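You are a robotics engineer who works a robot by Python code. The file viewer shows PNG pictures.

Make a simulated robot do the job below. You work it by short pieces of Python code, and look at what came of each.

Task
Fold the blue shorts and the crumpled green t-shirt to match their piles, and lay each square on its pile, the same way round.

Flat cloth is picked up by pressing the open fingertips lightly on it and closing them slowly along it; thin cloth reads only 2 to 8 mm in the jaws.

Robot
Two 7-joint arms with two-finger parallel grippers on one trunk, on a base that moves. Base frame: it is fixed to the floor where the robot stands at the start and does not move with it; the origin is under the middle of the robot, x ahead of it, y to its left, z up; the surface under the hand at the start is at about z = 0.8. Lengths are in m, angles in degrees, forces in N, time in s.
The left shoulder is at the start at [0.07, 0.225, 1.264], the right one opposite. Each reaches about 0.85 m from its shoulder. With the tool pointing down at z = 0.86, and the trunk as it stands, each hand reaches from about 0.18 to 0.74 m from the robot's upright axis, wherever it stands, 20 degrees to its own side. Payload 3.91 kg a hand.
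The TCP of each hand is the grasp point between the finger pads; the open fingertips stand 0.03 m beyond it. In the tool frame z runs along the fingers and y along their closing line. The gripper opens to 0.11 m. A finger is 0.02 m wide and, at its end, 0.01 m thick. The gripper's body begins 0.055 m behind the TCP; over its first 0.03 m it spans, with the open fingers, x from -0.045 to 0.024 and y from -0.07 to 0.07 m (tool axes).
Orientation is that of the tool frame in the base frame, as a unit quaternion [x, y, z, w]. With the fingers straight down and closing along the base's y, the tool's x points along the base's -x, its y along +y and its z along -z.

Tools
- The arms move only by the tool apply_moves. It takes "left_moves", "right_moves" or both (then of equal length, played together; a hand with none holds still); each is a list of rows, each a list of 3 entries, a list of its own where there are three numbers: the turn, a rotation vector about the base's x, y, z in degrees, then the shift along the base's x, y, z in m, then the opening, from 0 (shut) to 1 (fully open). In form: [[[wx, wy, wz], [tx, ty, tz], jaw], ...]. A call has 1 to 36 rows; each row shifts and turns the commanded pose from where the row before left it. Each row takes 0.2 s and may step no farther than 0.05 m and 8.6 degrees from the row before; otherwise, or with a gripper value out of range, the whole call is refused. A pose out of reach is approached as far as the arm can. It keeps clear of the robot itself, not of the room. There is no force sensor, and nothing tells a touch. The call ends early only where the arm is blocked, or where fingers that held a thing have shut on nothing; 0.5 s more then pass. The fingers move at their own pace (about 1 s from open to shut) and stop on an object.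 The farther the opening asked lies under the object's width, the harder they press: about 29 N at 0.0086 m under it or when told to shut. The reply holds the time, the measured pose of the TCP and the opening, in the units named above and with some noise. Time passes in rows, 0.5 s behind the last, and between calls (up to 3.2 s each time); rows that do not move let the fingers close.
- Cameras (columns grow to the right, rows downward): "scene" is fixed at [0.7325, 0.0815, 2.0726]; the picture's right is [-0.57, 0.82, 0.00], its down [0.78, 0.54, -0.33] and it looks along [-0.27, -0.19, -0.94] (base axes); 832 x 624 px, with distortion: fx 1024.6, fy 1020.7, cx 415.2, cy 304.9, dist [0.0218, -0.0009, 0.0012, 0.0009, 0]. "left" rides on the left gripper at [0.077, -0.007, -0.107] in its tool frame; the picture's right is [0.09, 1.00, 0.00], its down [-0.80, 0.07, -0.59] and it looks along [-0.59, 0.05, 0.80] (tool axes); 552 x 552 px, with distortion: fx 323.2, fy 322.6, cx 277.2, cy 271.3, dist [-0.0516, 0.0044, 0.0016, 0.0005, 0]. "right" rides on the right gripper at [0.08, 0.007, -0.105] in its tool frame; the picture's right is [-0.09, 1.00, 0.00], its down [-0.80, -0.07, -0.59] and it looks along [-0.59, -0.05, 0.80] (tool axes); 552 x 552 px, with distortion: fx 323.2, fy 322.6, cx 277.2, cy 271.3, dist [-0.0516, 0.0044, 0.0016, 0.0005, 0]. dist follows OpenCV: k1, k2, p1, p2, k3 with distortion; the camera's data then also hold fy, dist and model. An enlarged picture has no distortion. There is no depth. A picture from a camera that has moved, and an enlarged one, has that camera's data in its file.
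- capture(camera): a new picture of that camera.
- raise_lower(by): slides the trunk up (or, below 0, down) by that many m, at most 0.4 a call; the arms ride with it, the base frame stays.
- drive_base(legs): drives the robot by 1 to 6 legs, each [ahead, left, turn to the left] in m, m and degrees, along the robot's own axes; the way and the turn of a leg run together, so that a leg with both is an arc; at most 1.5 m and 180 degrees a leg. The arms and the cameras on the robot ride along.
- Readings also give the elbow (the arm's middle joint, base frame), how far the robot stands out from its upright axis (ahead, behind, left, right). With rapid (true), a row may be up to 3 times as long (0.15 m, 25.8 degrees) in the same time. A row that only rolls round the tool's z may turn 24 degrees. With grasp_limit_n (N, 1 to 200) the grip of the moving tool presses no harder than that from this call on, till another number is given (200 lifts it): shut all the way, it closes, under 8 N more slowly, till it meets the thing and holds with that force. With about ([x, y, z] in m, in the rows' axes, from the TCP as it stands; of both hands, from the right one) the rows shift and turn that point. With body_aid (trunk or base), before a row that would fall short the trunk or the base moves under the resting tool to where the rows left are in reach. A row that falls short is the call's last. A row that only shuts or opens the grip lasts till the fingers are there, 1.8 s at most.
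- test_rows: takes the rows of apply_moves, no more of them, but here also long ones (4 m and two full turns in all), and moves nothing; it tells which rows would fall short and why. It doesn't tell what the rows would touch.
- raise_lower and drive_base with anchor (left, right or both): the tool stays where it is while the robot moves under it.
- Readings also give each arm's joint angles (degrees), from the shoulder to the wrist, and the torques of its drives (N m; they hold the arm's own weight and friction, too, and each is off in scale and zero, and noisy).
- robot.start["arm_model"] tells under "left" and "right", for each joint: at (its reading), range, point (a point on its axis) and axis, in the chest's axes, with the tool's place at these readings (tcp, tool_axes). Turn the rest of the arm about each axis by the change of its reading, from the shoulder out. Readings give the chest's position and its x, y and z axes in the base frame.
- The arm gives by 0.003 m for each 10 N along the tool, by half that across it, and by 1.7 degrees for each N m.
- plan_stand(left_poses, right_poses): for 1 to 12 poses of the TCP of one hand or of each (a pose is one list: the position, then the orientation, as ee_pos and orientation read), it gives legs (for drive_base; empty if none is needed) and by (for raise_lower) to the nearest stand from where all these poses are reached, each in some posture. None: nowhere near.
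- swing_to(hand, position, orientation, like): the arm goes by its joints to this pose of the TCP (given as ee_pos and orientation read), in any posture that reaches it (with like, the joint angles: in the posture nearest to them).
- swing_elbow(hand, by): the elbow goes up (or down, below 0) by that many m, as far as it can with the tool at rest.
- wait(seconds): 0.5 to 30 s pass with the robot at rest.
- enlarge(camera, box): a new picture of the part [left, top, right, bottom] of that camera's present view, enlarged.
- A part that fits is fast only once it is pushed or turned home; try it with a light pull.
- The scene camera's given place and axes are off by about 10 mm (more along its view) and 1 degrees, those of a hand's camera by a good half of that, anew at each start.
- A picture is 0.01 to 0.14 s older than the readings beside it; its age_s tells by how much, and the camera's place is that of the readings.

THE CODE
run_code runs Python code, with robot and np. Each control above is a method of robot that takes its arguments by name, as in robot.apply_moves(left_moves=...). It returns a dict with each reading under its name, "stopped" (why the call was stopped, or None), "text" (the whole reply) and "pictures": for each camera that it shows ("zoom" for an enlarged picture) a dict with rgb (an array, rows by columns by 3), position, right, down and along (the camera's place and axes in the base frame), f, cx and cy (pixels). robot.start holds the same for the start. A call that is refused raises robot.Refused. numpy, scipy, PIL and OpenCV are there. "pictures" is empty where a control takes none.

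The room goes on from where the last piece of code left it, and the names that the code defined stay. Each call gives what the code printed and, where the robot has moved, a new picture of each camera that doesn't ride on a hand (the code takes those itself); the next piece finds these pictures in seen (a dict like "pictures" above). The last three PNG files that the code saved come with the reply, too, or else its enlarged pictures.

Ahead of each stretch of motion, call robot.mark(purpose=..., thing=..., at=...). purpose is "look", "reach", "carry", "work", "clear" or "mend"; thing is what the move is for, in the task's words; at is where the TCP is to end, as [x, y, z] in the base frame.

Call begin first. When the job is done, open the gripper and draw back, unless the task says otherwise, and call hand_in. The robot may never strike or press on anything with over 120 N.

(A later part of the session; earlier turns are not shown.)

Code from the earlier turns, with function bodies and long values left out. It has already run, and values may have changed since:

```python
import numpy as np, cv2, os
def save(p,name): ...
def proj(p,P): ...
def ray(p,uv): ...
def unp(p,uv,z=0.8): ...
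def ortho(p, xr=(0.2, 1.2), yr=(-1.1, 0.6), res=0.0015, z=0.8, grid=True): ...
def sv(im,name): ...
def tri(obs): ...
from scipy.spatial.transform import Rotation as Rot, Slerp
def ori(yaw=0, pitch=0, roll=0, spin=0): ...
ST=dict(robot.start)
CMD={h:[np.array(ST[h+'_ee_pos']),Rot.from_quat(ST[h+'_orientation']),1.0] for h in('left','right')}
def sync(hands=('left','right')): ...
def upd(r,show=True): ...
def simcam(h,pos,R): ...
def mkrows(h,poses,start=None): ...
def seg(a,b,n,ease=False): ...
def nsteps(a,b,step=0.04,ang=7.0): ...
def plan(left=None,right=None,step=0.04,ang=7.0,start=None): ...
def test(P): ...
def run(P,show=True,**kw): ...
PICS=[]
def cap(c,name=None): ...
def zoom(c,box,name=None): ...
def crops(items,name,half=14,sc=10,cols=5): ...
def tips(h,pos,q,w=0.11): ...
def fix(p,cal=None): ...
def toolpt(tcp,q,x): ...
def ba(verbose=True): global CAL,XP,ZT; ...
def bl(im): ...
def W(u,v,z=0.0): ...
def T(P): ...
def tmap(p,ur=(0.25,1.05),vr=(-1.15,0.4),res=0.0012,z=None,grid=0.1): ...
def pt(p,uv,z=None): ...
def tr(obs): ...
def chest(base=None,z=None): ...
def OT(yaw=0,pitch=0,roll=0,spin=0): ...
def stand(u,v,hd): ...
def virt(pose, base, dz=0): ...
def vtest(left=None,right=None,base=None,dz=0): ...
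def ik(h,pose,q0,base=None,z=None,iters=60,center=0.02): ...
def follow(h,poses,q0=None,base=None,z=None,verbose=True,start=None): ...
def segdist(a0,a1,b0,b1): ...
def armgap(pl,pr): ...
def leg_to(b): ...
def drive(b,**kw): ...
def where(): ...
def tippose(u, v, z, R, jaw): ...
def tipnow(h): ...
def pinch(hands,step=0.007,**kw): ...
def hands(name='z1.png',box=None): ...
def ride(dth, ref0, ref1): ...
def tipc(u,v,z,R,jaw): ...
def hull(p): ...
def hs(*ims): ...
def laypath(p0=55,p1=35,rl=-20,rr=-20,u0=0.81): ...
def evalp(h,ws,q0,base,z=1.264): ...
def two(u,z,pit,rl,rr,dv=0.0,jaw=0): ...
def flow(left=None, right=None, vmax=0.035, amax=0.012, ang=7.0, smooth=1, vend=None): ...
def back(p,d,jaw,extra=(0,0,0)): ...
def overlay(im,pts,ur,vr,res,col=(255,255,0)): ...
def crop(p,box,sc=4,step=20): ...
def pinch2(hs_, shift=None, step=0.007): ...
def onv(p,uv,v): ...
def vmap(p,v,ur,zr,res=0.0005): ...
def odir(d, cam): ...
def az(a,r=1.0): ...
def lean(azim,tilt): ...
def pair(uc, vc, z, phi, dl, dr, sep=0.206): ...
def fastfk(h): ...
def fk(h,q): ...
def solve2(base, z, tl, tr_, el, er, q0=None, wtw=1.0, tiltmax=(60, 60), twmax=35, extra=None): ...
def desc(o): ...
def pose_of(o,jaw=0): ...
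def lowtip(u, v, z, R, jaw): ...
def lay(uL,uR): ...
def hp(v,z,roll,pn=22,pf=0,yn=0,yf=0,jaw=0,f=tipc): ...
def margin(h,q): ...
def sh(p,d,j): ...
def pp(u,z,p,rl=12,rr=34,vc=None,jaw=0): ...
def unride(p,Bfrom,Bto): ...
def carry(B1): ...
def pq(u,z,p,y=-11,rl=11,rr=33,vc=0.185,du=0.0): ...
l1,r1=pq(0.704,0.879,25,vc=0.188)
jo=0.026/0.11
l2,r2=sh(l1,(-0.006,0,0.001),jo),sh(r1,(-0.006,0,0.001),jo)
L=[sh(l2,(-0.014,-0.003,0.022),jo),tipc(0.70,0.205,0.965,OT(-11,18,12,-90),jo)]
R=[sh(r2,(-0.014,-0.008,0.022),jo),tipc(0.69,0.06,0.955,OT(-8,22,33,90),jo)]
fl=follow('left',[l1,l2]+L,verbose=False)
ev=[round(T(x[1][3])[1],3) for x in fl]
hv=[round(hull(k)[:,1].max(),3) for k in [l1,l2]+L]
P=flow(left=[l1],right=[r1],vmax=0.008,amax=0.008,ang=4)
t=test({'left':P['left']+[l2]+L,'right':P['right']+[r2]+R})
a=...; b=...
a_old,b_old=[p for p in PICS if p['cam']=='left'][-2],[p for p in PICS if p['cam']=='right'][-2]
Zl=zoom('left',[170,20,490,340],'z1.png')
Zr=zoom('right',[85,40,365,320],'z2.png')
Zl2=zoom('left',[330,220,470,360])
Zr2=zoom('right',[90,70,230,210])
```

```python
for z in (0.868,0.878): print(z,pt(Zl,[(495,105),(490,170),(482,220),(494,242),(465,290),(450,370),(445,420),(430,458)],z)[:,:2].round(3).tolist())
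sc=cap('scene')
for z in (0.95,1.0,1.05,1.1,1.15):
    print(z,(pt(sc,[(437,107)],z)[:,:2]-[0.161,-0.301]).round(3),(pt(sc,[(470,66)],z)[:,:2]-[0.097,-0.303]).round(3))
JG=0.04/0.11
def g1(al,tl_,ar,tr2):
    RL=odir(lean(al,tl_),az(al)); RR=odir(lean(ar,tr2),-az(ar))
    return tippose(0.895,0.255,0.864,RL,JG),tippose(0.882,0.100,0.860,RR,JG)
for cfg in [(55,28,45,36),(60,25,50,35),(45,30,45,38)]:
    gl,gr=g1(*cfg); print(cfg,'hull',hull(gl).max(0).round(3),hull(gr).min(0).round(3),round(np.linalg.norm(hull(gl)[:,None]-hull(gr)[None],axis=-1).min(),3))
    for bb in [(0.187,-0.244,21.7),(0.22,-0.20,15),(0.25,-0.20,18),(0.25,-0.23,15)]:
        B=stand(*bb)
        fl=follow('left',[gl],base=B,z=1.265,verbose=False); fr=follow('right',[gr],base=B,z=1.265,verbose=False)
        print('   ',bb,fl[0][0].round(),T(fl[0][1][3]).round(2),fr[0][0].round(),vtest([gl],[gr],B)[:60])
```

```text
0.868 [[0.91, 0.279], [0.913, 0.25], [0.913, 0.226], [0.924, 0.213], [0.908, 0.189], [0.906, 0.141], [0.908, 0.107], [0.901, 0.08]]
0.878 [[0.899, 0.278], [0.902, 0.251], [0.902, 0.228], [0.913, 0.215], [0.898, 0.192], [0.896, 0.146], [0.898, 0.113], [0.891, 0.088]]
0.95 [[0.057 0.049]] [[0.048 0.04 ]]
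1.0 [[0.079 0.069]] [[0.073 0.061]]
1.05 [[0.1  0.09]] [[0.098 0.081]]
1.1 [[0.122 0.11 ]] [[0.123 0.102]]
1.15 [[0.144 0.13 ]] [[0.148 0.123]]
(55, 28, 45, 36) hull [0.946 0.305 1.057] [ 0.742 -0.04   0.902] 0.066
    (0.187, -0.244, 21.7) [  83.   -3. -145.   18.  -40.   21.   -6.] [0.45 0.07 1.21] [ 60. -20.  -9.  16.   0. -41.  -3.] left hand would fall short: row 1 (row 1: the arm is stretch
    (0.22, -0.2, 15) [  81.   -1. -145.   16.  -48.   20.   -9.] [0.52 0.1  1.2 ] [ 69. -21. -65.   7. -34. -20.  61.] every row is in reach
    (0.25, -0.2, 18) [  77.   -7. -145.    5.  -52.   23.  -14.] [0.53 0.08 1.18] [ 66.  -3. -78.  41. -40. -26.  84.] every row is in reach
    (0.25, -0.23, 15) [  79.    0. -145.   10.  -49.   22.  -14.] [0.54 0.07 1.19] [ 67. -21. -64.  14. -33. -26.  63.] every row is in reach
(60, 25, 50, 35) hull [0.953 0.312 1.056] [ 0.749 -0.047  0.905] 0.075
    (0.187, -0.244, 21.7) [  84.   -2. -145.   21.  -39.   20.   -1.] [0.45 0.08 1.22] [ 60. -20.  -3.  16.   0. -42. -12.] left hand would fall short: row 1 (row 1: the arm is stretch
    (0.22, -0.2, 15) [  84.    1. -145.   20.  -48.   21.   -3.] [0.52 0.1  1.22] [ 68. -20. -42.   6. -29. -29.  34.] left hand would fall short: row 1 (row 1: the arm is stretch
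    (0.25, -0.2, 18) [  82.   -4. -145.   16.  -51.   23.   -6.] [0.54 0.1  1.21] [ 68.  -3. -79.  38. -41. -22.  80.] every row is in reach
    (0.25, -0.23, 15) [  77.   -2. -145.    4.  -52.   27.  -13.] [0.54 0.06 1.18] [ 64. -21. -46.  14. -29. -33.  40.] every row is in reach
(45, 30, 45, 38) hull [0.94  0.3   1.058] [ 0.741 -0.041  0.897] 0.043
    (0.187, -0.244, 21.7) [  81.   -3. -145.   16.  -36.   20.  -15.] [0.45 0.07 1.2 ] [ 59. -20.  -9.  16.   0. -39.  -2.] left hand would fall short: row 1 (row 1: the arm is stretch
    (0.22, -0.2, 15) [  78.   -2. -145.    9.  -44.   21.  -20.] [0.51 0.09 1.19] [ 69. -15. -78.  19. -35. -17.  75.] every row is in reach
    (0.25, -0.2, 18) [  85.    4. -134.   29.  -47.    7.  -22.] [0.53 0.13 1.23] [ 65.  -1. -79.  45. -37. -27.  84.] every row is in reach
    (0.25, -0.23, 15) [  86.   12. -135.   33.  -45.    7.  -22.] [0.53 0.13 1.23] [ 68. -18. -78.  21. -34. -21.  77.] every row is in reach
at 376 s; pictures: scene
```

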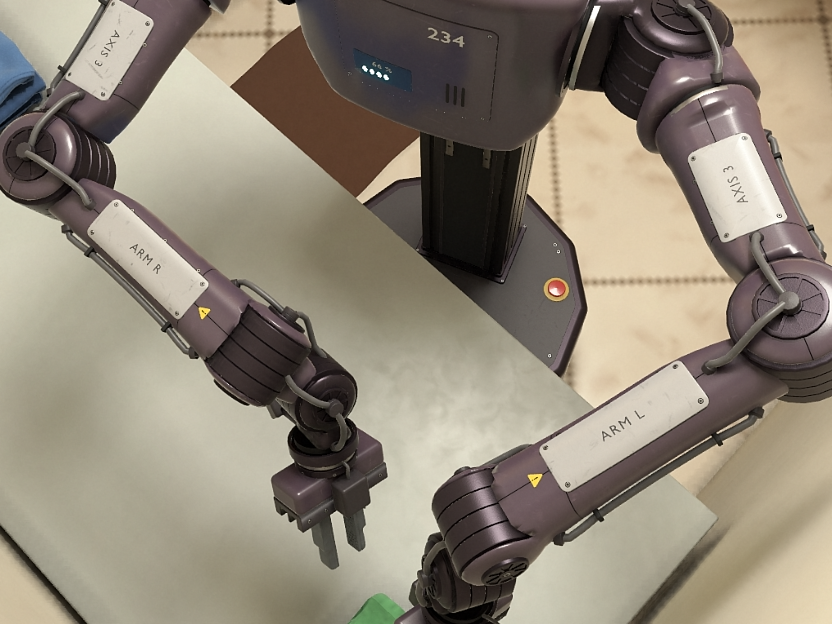

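```python
JG=0.044/0.11
RL1=odir(lean(48,30),az(48)); RR1=odir(lean(45,40),-az(45))
gl=tippose(0.896,0.248,0.864,RL1,JG); gr=tippose(0.884,0.092,0.858,RR1,JG)
B3=stand(0.275,-0.195,17); Bn=list(ST['robot x, y, heading'])
HL=sh(gl,(-0.025,-0.005,0.075),JG); HR=sh(gr,(-0.025,-0.005,0.075),JG)
pl,pr=unride(HL,Bn,B3),unride(HR,Bn,B3); print(T(pl[0]),T(pr[0]))
fl=follow('left',[pl]); fr=follow('right',[pr])
f2=follow('left',[HL,gl],base=B3,z=1.265,q0=fl[-1][0]); f3=follow('right',[HR,gr],base=B3,z=1.265,q0=fr[-1][0])
print(vtest([HL,gl],[HR,gr],B3)); print(hull(HL).max(0),hull(gl).max(0),hull(gr).min(0),hull(pr).min(0),hull(pl).min(0))
P=flow(left=[pl],right=[pr],vmax=0.03,amax=0.012); t=test(P)
```

```text
[0.74054143 0.23597895 0.96948076] [0.73775041 0.0758028  0.96176642]
   left [0.74 0.24 0.97] err 0.000 0.0 worst 0.000 [ 103.   19. -129.   65.  -57.   -4.  -10.] elb [0.4  0.18 1.31] j5 [0.66 0.14 1.2 ]
   right [0.74 0.08 0.96] err 0.000 0.0 worst 0.000 [ 67.  10. -75.  72. -48. -39.  97.] elb [ 0.61 -0.35  1.15] j5 [ 0.67 -0.07  1.16]
   left [0.87 0.24 0.97] err 0.000 0.0 worst 0.000 [ 102.   19. -129.   64.  -57.   -5.  -11.] elb [0.52 0.21 1.31] j5 [0.78 0.14 1.2 ]
   left [0.89 0.24 0.89] err 0.000 0.0 worst 0.000 [  89.   12. -129.   45.  -50.   -3.  -17.] elb [0.55 0.17 1.25] j5 [0.8  0.15 1.13]
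   right [0.85 0.08 0.96] err 0.000 0.0 worst 0.000 [ 67.   9. -76.  71. -47. -38.  97.] elb [ 0.68 -0.34  1.16] j5 [ 0.77 -0.06  1.16]
   right [0.88 0.08 0.89] err 0.000 0.0 worst 0.000 [ 64.   5. -82.  56. -35. -31.  88.] elb [ 0.67 -0.31  1.14] j5 [ 0.79 -0.06  1.08]
every row is in reach
[0.91598295 0.2885846  1.13306406] [0.94098295 0.2935846  1.05806406] [ 0.7411021  -0.0508979   0.89014609] [ 0.60723234 -0.06564701  0.96514609] [0.61964376 0.10793988 0.99461216]
every row is in reach
at 376 s; pictures: scene
```

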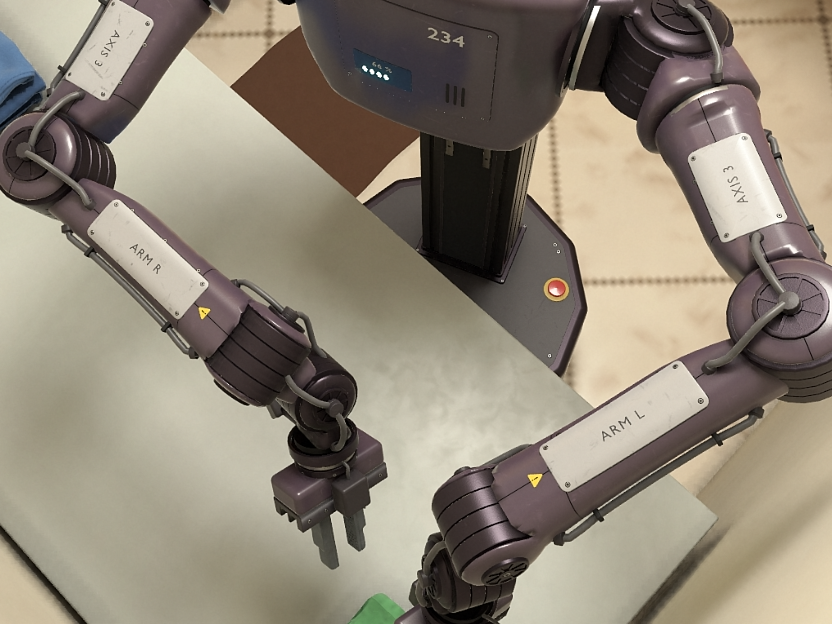

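```python
import inspect
where()
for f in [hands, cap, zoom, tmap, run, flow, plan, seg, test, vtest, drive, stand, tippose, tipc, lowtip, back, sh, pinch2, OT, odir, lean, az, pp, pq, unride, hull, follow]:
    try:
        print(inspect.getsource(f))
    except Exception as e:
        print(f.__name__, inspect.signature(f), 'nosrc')
```

```text
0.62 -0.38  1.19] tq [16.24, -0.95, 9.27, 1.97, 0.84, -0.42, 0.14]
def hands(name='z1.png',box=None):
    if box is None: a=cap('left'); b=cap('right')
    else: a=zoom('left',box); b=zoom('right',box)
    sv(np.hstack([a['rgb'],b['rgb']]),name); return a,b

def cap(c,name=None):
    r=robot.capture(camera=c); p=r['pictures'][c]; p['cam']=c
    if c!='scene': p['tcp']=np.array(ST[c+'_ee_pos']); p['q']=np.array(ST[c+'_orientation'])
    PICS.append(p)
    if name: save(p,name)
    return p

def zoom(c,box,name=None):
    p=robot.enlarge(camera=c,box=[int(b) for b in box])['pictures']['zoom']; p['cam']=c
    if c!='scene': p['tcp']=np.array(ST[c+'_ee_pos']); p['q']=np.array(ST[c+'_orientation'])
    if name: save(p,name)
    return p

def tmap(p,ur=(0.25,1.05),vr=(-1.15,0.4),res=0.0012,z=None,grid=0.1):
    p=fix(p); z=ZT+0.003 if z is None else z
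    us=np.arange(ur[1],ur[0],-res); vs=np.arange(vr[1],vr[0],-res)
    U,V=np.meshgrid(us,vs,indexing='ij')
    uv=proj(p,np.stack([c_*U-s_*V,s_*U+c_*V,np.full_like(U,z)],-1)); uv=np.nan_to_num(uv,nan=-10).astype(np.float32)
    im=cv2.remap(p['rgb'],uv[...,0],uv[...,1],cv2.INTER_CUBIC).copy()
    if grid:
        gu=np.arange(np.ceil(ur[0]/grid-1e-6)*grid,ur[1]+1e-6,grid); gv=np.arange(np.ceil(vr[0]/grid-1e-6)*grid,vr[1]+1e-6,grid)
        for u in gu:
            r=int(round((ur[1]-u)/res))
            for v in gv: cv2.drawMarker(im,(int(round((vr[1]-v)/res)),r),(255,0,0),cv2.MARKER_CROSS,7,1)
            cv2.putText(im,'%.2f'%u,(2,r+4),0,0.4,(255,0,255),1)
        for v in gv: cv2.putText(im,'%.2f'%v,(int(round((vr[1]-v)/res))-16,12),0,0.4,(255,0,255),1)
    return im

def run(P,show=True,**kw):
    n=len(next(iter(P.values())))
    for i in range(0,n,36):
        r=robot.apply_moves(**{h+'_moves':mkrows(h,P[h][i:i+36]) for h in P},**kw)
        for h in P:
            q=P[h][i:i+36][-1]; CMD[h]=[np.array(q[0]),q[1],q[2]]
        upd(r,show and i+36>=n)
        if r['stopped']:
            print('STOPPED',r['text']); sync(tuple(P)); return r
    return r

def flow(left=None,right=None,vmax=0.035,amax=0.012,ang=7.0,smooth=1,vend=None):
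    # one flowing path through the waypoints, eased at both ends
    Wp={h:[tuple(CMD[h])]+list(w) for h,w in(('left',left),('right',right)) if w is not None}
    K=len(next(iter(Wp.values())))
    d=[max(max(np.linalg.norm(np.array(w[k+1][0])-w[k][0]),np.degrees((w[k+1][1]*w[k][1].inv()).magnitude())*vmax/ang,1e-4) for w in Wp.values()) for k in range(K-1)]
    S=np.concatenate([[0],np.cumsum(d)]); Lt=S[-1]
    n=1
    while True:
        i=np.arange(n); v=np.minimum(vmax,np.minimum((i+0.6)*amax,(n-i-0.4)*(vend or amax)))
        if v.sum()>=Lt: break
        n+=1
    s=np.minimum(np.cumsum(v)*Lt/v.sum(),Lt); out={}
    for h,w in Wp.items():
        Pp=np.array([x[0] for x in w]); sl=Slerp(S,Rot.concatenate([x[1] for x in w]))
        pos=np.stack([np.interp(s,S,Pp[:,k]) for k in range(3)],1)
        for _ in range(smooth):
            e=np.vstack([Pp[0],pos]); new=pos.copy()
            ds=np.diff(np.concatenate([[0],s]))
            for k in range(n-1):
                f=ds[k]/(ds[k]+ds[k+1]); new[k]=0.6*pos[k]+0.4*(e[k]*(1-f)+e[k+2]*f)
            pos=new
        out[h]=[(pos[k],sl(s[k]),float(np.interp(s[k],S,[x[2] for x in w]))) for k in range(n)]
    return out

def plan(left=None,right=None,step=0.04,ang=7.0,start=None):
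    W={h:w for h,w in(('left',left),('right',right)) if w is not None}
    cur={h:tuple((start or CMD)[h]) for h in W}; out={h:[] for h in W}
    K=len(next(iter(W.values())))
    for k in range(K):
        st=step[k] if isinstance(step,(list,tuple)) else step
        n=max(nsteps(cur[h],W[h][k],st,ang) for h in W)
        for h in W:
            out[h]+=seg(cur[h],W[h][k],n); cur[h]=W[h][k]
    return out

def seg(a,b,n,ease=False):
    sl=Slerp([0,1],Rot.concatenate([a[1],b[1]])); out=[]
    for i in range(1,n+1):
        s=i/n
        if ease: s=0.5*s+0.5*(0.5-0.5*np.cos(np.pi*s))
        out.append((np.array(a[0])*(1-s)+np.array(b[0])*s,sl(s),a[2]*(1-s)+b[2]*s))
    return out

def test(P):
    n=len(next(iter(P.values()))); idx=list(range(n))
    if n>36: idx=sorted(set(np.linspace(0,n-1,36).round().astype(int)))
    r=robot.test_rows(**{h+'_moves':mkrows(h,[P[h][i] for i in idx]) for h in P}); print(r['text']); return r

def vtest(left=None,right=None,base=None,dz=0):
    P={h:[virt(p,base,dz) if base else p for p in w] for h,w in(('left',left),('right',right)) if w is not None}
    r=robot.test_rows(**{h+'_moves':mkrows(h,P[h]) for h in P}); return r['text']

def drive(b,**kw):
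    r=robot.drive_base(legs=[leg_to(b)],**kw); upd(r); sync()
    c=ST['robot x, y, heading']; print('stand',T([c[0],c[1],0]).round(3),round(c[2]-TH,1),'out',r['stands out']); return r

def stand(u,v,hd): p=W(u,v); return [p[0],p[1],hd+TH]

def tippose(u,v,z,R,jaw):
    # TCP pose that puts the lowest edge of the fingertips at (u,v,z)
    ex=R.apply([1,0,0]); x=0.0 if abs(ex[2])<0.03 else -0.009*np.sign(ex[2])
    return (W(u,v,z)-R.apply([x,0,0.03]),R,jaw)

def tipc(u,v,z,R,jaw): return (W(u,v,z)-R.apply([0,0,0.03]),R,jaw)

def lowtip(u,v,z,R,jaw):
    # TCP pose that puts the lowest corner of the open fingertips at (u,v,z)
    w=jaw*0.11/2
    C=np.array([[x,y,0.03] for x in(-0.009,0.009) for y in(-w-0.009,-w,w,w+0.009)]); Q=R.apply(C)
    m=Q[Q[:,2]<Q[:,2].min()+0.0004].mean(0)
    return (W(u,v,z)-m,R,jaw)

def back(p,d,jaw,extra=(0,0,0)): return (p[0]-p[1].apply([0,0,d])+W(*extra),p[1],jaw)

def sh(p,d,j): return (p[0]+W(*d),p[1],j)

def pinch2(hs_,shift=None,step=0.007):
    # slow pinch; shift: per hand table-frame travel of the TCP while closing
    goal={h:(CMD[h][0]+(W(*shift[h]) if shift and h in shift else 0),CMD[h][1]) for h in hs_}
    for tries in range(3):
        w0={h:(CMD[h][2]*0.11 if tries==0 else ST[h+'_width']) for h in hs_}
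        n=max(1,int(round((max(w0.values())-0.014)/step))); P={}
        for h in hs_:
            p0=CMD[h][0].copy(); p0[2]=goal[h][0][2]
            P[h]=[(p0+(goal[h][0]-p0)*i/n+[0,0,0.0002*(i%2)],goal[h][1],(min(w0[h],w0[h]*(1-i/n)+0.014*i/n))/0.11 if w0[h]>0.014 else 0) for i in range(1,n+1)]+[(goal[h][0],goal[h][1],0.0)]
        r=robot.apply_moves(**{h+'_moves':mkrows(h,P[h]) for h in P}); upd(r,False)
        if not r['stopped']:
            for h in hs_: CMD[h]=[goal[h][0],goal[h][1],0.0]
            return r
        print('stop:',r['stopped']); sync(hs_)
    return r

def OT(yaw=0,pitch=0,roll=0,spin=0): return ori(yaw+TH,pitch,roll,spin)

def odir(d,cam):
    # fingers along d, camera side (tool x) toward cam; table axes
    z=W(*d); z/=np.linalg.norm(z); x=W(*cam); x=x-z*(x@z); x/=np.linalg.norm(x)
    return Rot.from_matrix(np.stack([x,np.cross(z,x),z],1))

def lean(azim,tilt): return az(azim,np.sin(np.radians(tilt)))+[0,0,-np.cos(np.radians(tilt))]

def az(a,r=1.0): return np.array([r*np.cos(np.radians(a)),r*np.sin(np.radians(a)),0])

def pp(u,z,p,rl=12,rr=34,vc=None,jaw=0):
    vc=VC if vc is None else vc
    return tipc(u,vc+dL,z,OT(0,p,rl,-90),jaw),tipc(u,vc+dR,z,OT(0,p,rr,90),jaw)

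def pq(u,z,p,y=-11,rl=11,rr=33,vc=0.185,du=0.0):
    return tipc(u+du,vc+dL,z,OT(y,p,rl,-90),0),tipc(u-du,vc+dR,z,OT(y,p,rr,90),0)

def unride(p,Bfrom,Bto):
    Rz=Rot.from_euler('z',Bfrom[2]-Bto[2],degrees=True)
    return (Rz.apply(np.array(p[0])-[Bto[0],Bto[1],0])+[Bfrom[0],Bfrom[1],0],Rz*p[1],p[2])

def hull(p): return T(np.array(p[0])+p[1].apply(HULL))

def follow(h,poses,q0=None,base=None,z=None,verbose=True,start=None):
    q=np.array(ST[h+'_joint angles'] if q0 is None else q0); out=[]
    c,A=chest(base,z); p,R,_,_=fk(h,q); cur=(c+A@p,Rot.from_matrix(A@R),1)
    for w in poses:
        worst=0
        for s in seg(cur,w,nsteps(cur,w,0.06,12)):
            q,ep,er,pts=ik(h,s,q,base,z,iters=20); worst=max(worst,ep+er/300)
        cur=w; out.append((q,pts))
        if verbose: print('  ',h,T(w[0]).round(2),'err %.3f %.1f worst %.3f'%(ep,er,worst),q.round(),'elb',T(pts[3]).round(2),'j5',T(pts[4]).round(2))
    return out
at 376 s; pictures: none, as the robot has not moved
```

```python
where()
a,b=hands('z1.png')
s=cap('scene'); save(s,'z2.png')
print({h:len(P[h]) for h in P})
print(T(pl[0]),T(pr[0]),T(HL[0]),T(HR[0]),T(gl[0]),T(gr[0]))
```

```text
left [0.6898 0.2001 0.9933] cmd [0.6899 0.2006 0.9929] w 0.0262 elb [0.33 0.24 1.33] tq [16.6, -0.48, 8.66, -1.9, 0.59, -0.28, -0.05]
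right [0.6778 0.0442 0.9788] cmd [0.6784 0.0451 0.9783] w 0.0256 elb [ 0.62 -0.38  1.19] tq [16.24, -0.95, 9.27, 1.97, 0.84, -0.42, 0.14]
{'left': 8, 'right': 8}
[0.74054143 0.23597895 0.96948076] [0.73775041 0.0758028  0.96176642] [0.8661784  0.23764507 0.96948076] [0.85023949 0.07823949 0.96176642] [0.8911784  0.24264507 0.89448076] [0.87523949 0.08323949 0.88676642]
at 376 s; pictures: z1.png, z2.png
```

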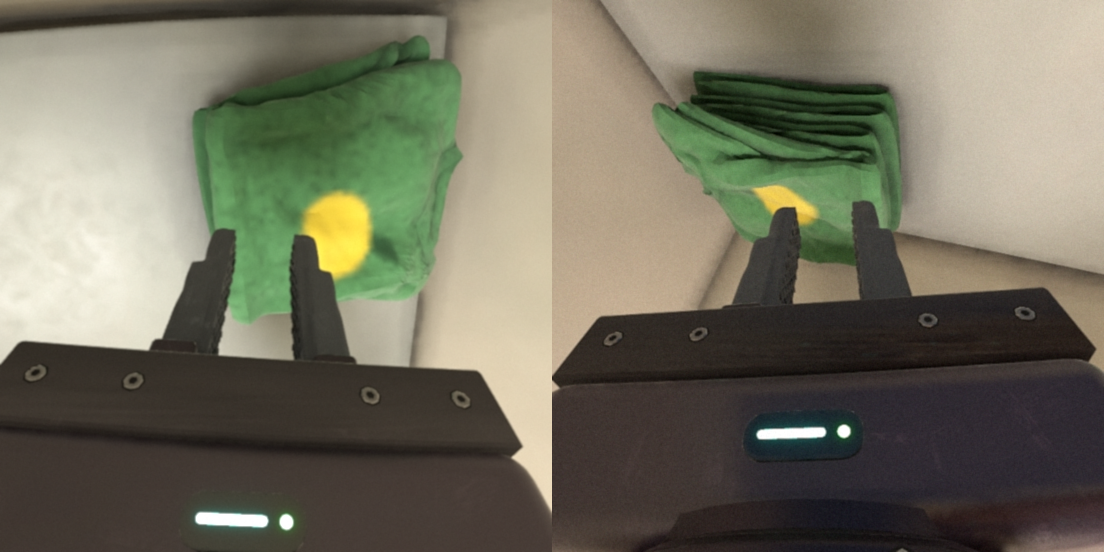

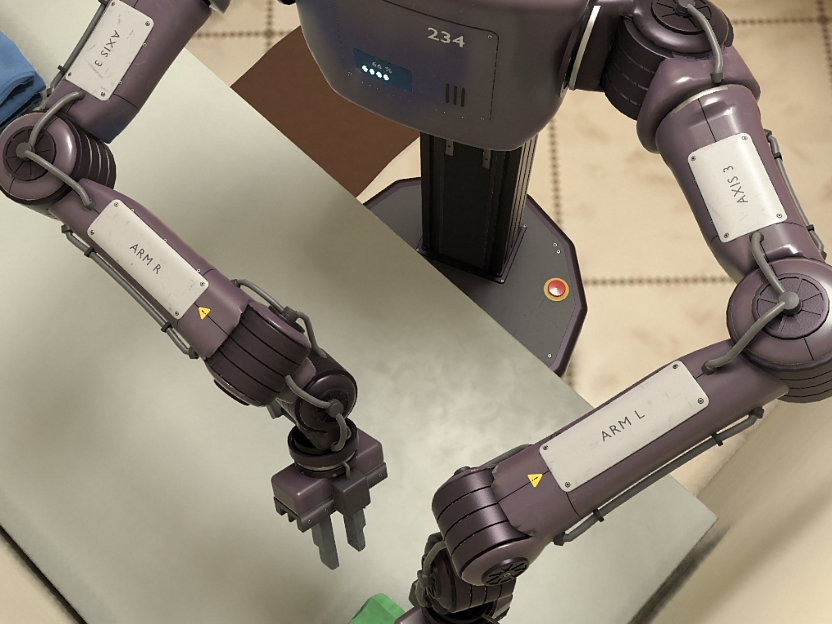

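```python
za=zoom('left',(170,20,490,340)); zb=zoom('right',(80,40,370,330))
print(za['rgb'].shape, zb['rgb'].shape)
save(za,'z1.png'); save(zb,'z2.png')
sv(tmap(a,(0.62,0.98),(0.0,0.36),0.0005,z=0.875,grid=0.05),'z3.png')
```

```text
(552, 552, 3) (552, 552, 3)
at 376 s; pictures: z1.png, z2.png, z3.png
```

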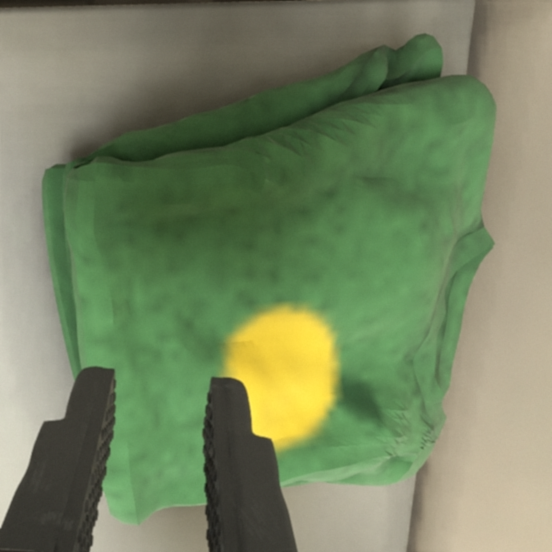

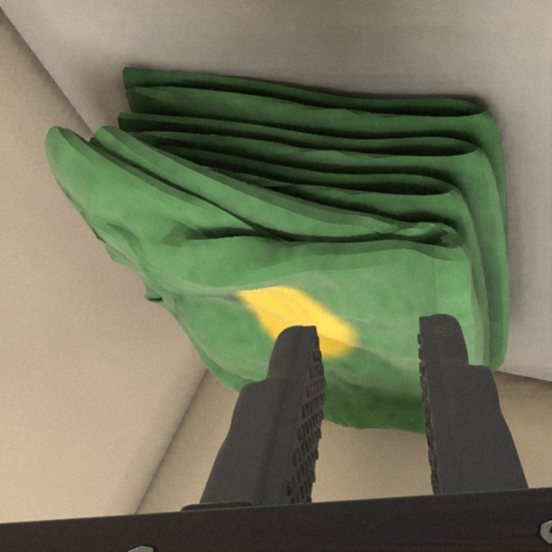

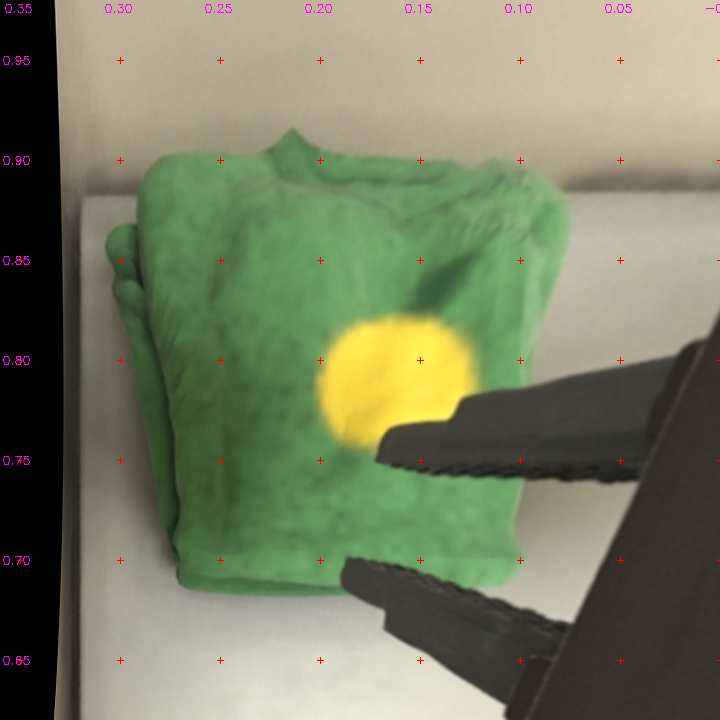

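```python
print(test(P)['text'][:0])
robot.mark(purpose='mend',thing='green t-shirt',at=[float(x) for x in gl[0]])
run(P)
drive(B3)
where()
a1,b1=hands('z1.png')
```

```text
every row is in reach

t 378.6 stopped None base [0.1431, -0.2718, 12.0] chest [0.1511, -0.2685, 1.264]
  left [0.77, 0.1064, 0.9701] [0.899, 0.353, 0.242, -0.094] w 0.0443 q [101.1, 21.7, -124.2, 66.1, -59.1, -8.3, -12.5] elb [0.422, 0.116, 1.308]
  right [0.7393, -0.0512, 0.9622] [-0.321, 0.884, 0.116, 0.32] w 0.0446 q [66.9, 10.4, -74.8, 73.5, -48.9, -39.8, 98.0] elb [0.538, -0.453, 1.152]
t 380.6 stopped None base [0.2386, -0.2397, 7.8] chest [0.2472, -0.2357, 1.264]
  left [0.8943, 0.0873, 0.9694] [0.912, 0.317, 0.246, -0.084] w 0.0443 q [101.1, 21.8, -124.2, 66.2, -59.1, -8.4, -12.4] elb [0.548, 0.126, 1.308]
  right [0.8514, -0.0671, 0.9621] [-0.285, 0.896, 0.103, 0.324] w 0.0446 q [66.9, 10.3, -74.8, 73.4, -48.9, -39.8, 97.9] elb [0.617, -0.451, 1.152]
stand [ 0.276 -0.196  0.   ] 17.5 out [0.73, 0.26, 0.4, 0.33]
left [0.8668 0.2369 0.9694] cmd [0.8668 0.2369 0.9694] w 0.0443 elb [0.52 0.22 1.31] tq [19.94, 0.09, 6.74, -3.08, 0.17, -0.56, -0.03]
right [0.8505 0.0775 0.9621] cmd [0.8505 0.0775 0.9621] w 0.0446 elb [ 0.68 -0.34  1.15] tq [17.02, -1.33, 8.68, 4.17, 0.97, -0.26, 0.18]
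at 381 s; pictures: scene, z1.png
```

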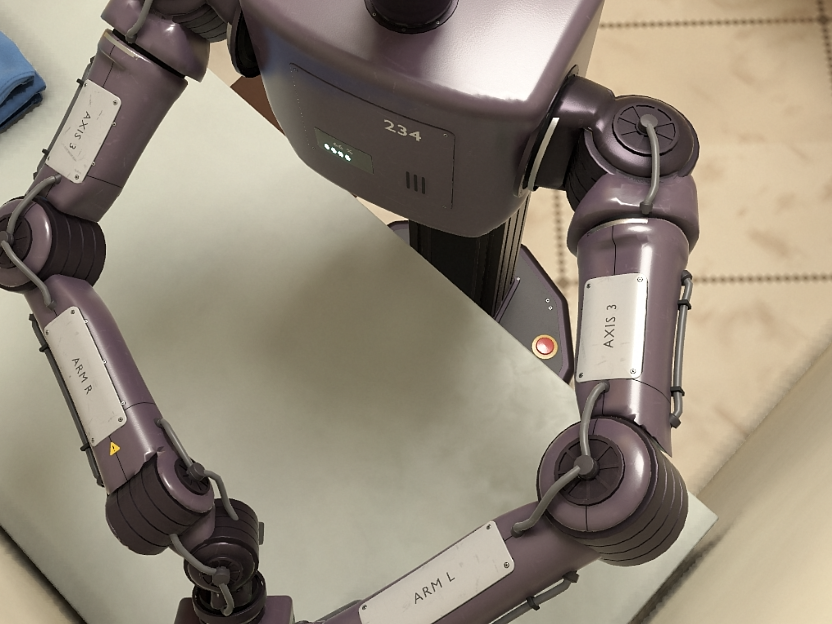

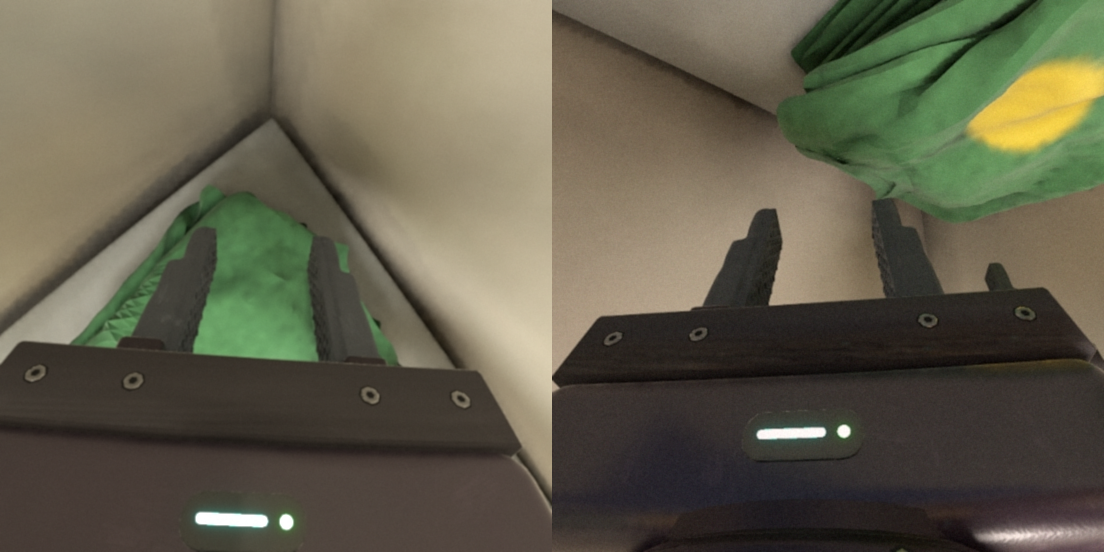

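```python
zl=zoom('left',(130,130,400,400)); zr=zoom('right',(190,0,460,270))
def tipsof(p):
    w=p[2]*0.11/2
    return [np.array(p[0])+p[1].apply([x,y,0.03]) for y in(-w,w) for x in(-0.009,0.009)]
def ov(pic,pts,col=(255,0,0)):
    q=fix(pic); im=q['rgb'].copy()
    for x in proj(q,np.array(pts)):
        if np.all(np.isfinite(x)): cv2.circle(im,(int(x[0]),int(x[1])),3,col,-1)
    return im
print([T(x).round(3) for x in tipsof(gl)]); print([T(x).round(3) for x in tipsof(gr)])
sv(np.hstack([ov(zl,tipsof(gl)),ov(zr,tipsof(gr))]),'z1.png')
sv(np.hstack([ov(za,tipsof(gl)+tipsof(gr)),ov(zb,tipsof(gl)+tipsof(gr))]),'z2.png')
```

```text
[array([0.88 , 0.263, 0.864]), array([0.89 , 0.274, 0.873]), array([0.912, 0.233, 0.864]), array([0.923, 0.245, 0.873])]
[array([0.909, 0.086, 0.87 ]), array([0.9  , 0.076, 0.858]), array([0.878, 0.117, 0.87 ]), array([0.868, 0.108, 0.858])]
at 381 s; pictures: z1.png, z2.png
```

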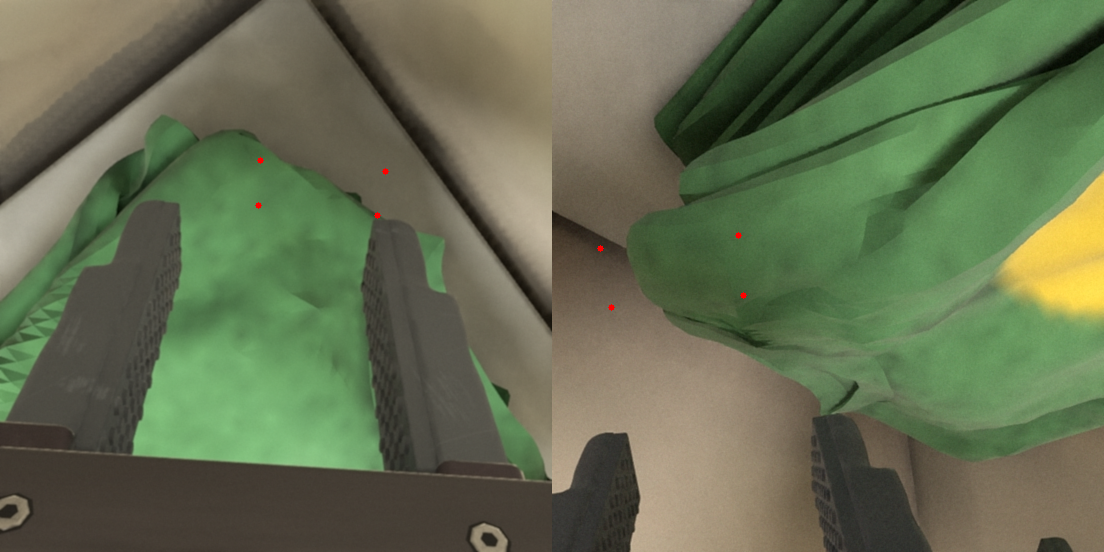

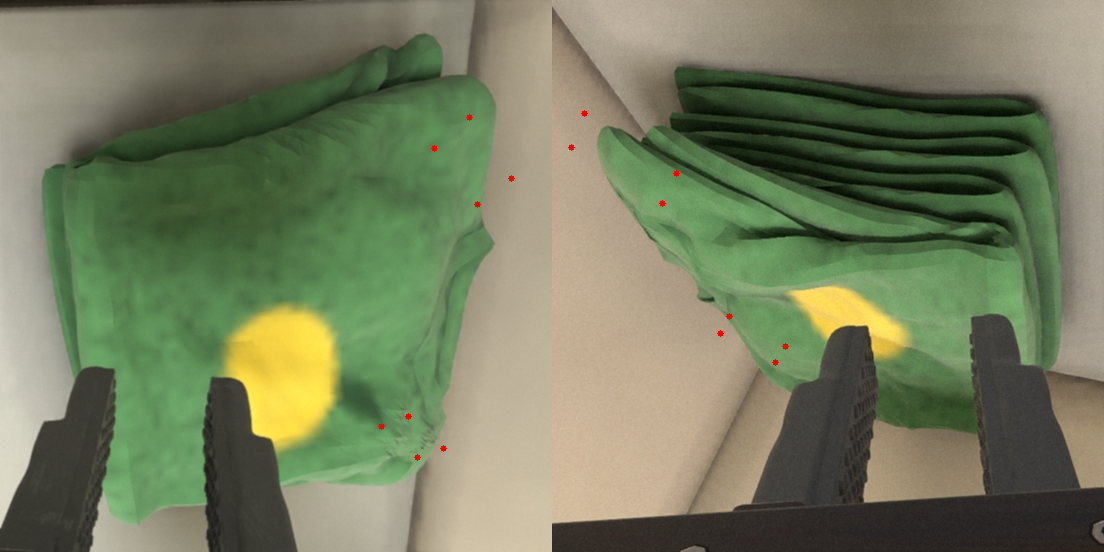

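```python
robot.mark(purpose='mend',thing='green t-shirt',at=[float(x) for x in gl[0]])
P=flow(left=[gl],right=[gr],vmax=0.025,amax=0.01,vend=0.006)
run(P); where()
a2,b2=hands('z1.png',(130,100,430,400))
```

```text
t 382.4 stopped None base [0.2385, -0.2397, 7.8] chest [0.2418, -0.238, 1.2634]
  left [0.9176, 0.0878, 0.8987] [0.912, 0.317, 0.247, -0.087] w 0.0443 q [88.6, 14.3, -123.0, 47.4, -53.0, -7.9, -19.3] elb [0.565, 0.09, 1.245]
  right [0.8742, -0.0652, 0.8974] [-0.284, 0.894, 0.113, 0.328] w 0.0446 q [63.4, 6.8, -79.6, 60.6, -35.7, -32.6, 87.9] elb [0.608, -0.433, 1.133]
left [0.8896 0.2413 0.8987] cmd [0.8912 0.2426 0.8945] w 0.0443 elb [0.54 0.18 1.25] tq [17.24, -0.09, 4.01, -3.37, 0.59, -0.02, -0.02]
right [0.8727 0.0832 0.8974] cmd [0.8752 0.0832 0.8868] w 0.0446 elb [ 0.67 -0.32  1.13] tq [9.79, 0.47, 2.53, -0.28, -0.6, -0.48, -0.14]
at 383 s; pictures: scene, z1.png
```

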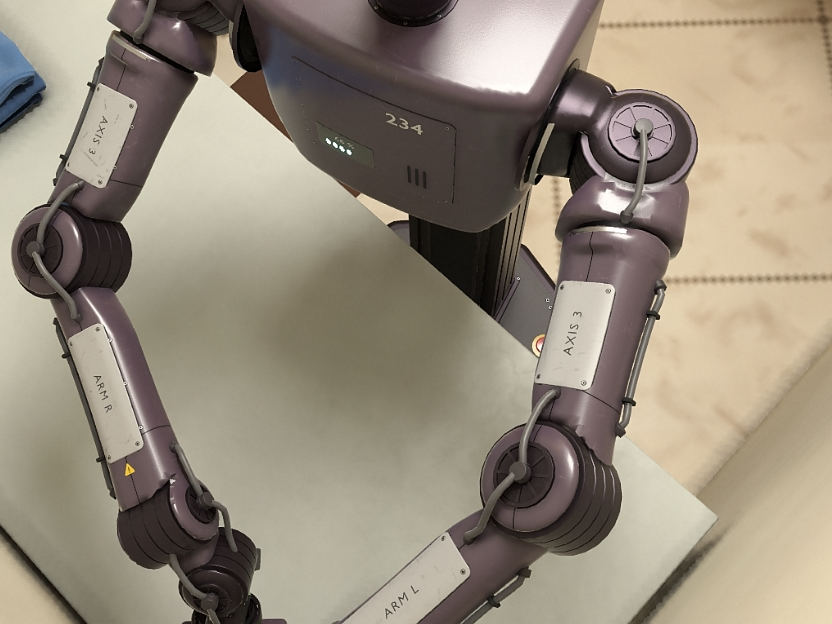

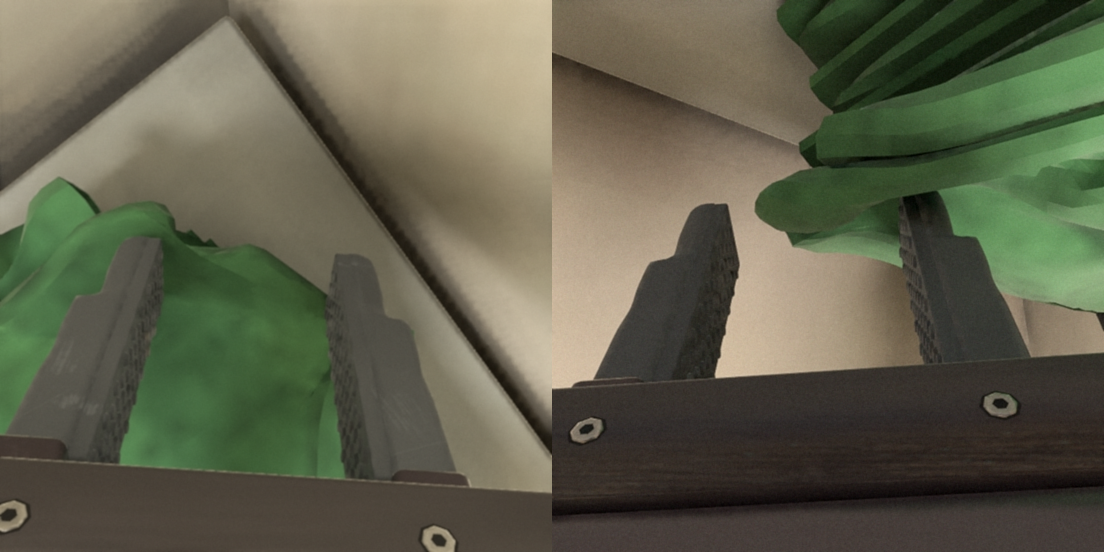

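```python
def tilted(h,deg,znear):
    R=CMD[h][1]; ey=R.apply([0,1,0]); 
    far=1 if T(ey)[0]>0 else -1
    d=ey*far; d[2]=0; d/=np.linalg.norm(d)
    ax=np.cross([0,0,1],d)   # +deg about ax lowers the far side
    R2=Rot.from_rotvec(ax*np.radians(deg))*R
    w=0.022
    def low(Rr,s): 
        c=[Rr.apply([x,s*w,0.03]) for x in(-0.009,0.009)]; return min(c,key=lambda q:q[2])
    pn=np.array(ST[h+'_ee_pos'])+low(R,-far); pn[2]=znear
    return (pn-low(R2,-far),R2,JG)
tl=tilted('left',6,0.866); trr=tilted('right',6,0.866)
print([T(x).round(3) for x in tipsof(tl)]); print([T(x).round(3) for x in tipsof(trr)])
print('hull',hull(tl).max(0).round(3),hull(trr).max(0).round(3))
Pt=plan(left=[tl],right=[trr],ang=3.5); test(Pt)
```

```text
[array([0.878, 0.261, 0.866]), array([0.889, 0.272, 0.875]), array([0.911, 0.232, 0.861]), array([0.922, 0.243, 0.87 ])]
[array([0.907, 0.085, 0.873]), array([0.897, 0.077, 0.861]), array([0.876, 0.116, 0.878]), array([0.866, 0.108, 0.866])]
hull [0.952 0.281 1.06 ] [0.929 0.125 1.026]
every row is in reach
at 383 s; pictures: scene
```

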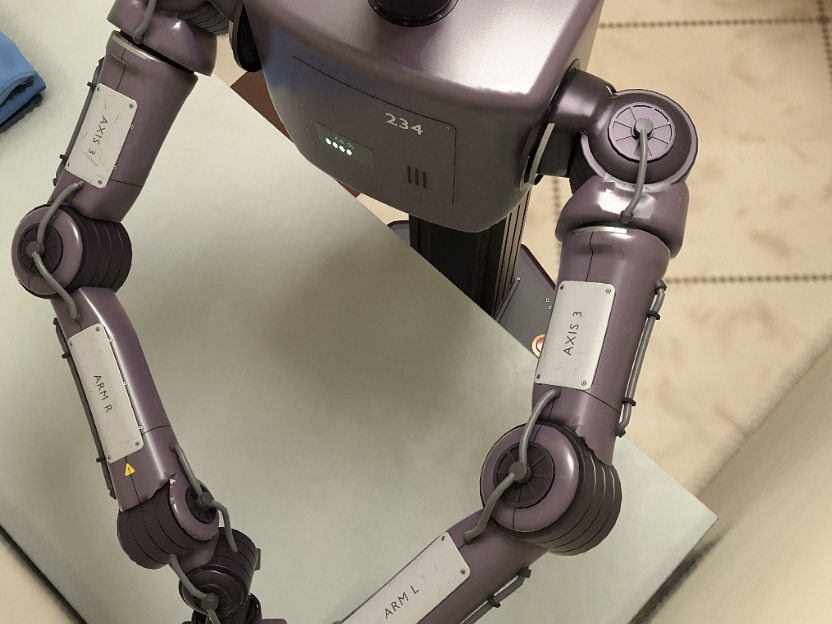

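```python
run(Pt,False)
pinch2(('left','right'),shift={'left':(-0.005,0.004,0.0),'right':(-0.003,0.003,0.0)})
where()
a3,b3=hands('z1.png',(130,100,430,400))
```

```text
left [0.8872 0.2425 0.8959] cmd [0.8869 0.2433 0.894 ] w 0.0013 elb [0.55 0.17 1.24] tq [19.07, 0.76, 3.59, -2.83, -0.08, -0.28, -0.03]
right [0.8716 0.0852 0.8959] cmd [0.8717 0.0842 0.8923] w 0.0038 elb [ 0.67 -0.33  1.13] tq [14.71, -0.21, 5.26, 2.61, 0.13, -0.44, 0.08]
at 386 s; pictures: scene, z1.png
```

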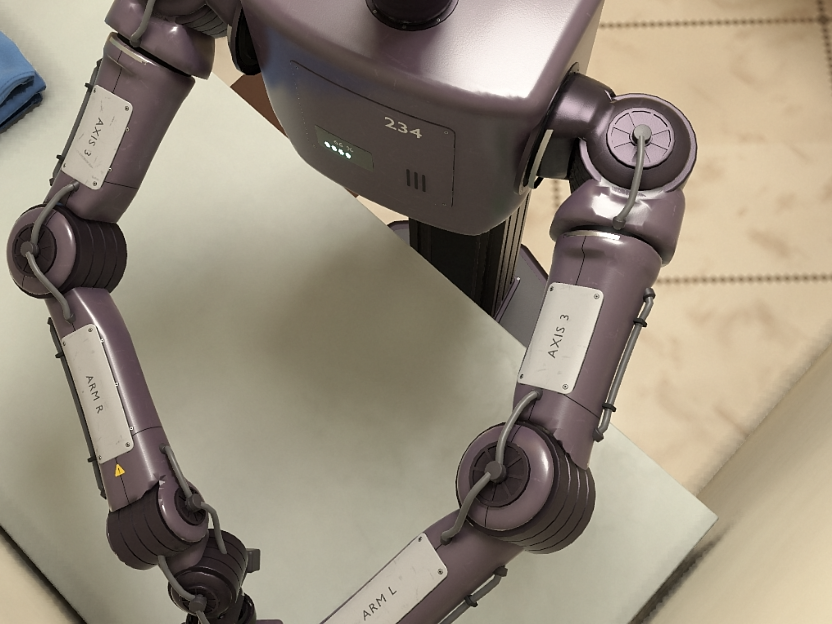

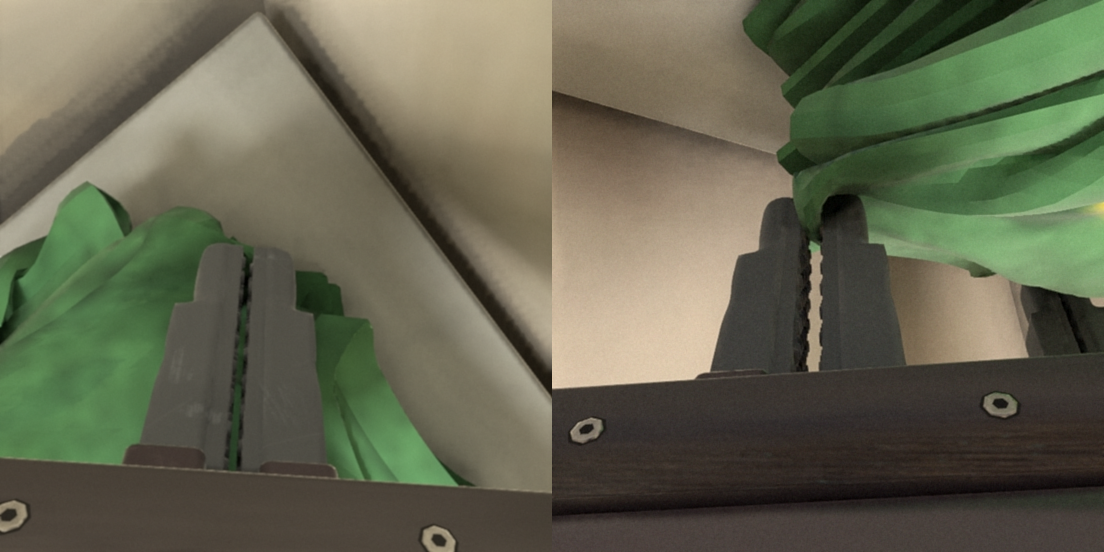

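```python
print(tipnow('left'),tipnow('right'))
RL2=CMD['left'][1]; RR2=CMD['right'][1]
L0=T(CMD['left'][0]+RL2.apply([0,0,0.03])); R0=T(CMD['right'][0]+RR2.apply([0,0,0.03]))
print(L0,R0)
def arc(p0,a,k=0.97,uf=0.695,zf=0.868):
    r=(p0[0]-uf)*k
    return (uf+r*np.cos(np.radians(a)),p0[1],zf+r*np.sin(np.radians(a)))
wl=[tipc(*arc(L0,a,k),RL2,0) for a,k in((12,0.985),(25,0.97))]
wr=[tipc(*arc(R0,a,k),RR2,0) for a,k in((12,0.985),(25,0.97))]
P=flow(left=wl,right=wr,vmax=0.025,amax=0.01); test(P)
robot.mark(purpose='mend',thing='green t-shirt',at=[float(x) for x in wl[-1][0]])
run(P); where()
a4,b4=hands('z1.png')
```

```text
[0.8896 0.2498 0.8655] [0.8784 0.0963 0.8674]
[0.89493564 0.25624604 0.86817572] [0.8836484  0.09949763 0.86945377]
every row is in reach
t 388.6 stopped None base [0.2386, -0.2396, 7.8] chest [0.2469, -0.2357, 1.2641]
  left [0.8908, 0.0942, 0.9754] [0.917, 0.303, 0.225, -0.131] w 0.0013 q [97.6, 20.2, -117.2, 60.5, -67.7, -12.1, -19.0] elb [0.554, 0.1181, 1.293]
  right [0.8509, -0.0601, 0.9684] [-0.267, 0.9, 0.15, 0.311] w 0.0036 q [66.2, 10.8, -72.6, 73.0, -48.4, -35.4, 99.0] elb [0.616, -0.454, 1.149]
left [0.8621 0.2431 0.9754] cmd [0.8627 0.2433 0.9758] w 0.0013 elb [0.53 0.21 1.29] tq [19.77, -0.62, 6.51, -3.4, 0.29, -0.64, 0.01]
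right [0.8488 0.0843 0.9684] cmd [0.8489 0.0842 0.9682] w 0.0036 elb [ 0.68 -0.34  1.15] tq [16.92, -1.78, 8.51, 4.05, 1.09, -0.18, 0.07]
at 389 s; pictures: scene, z1.png
```

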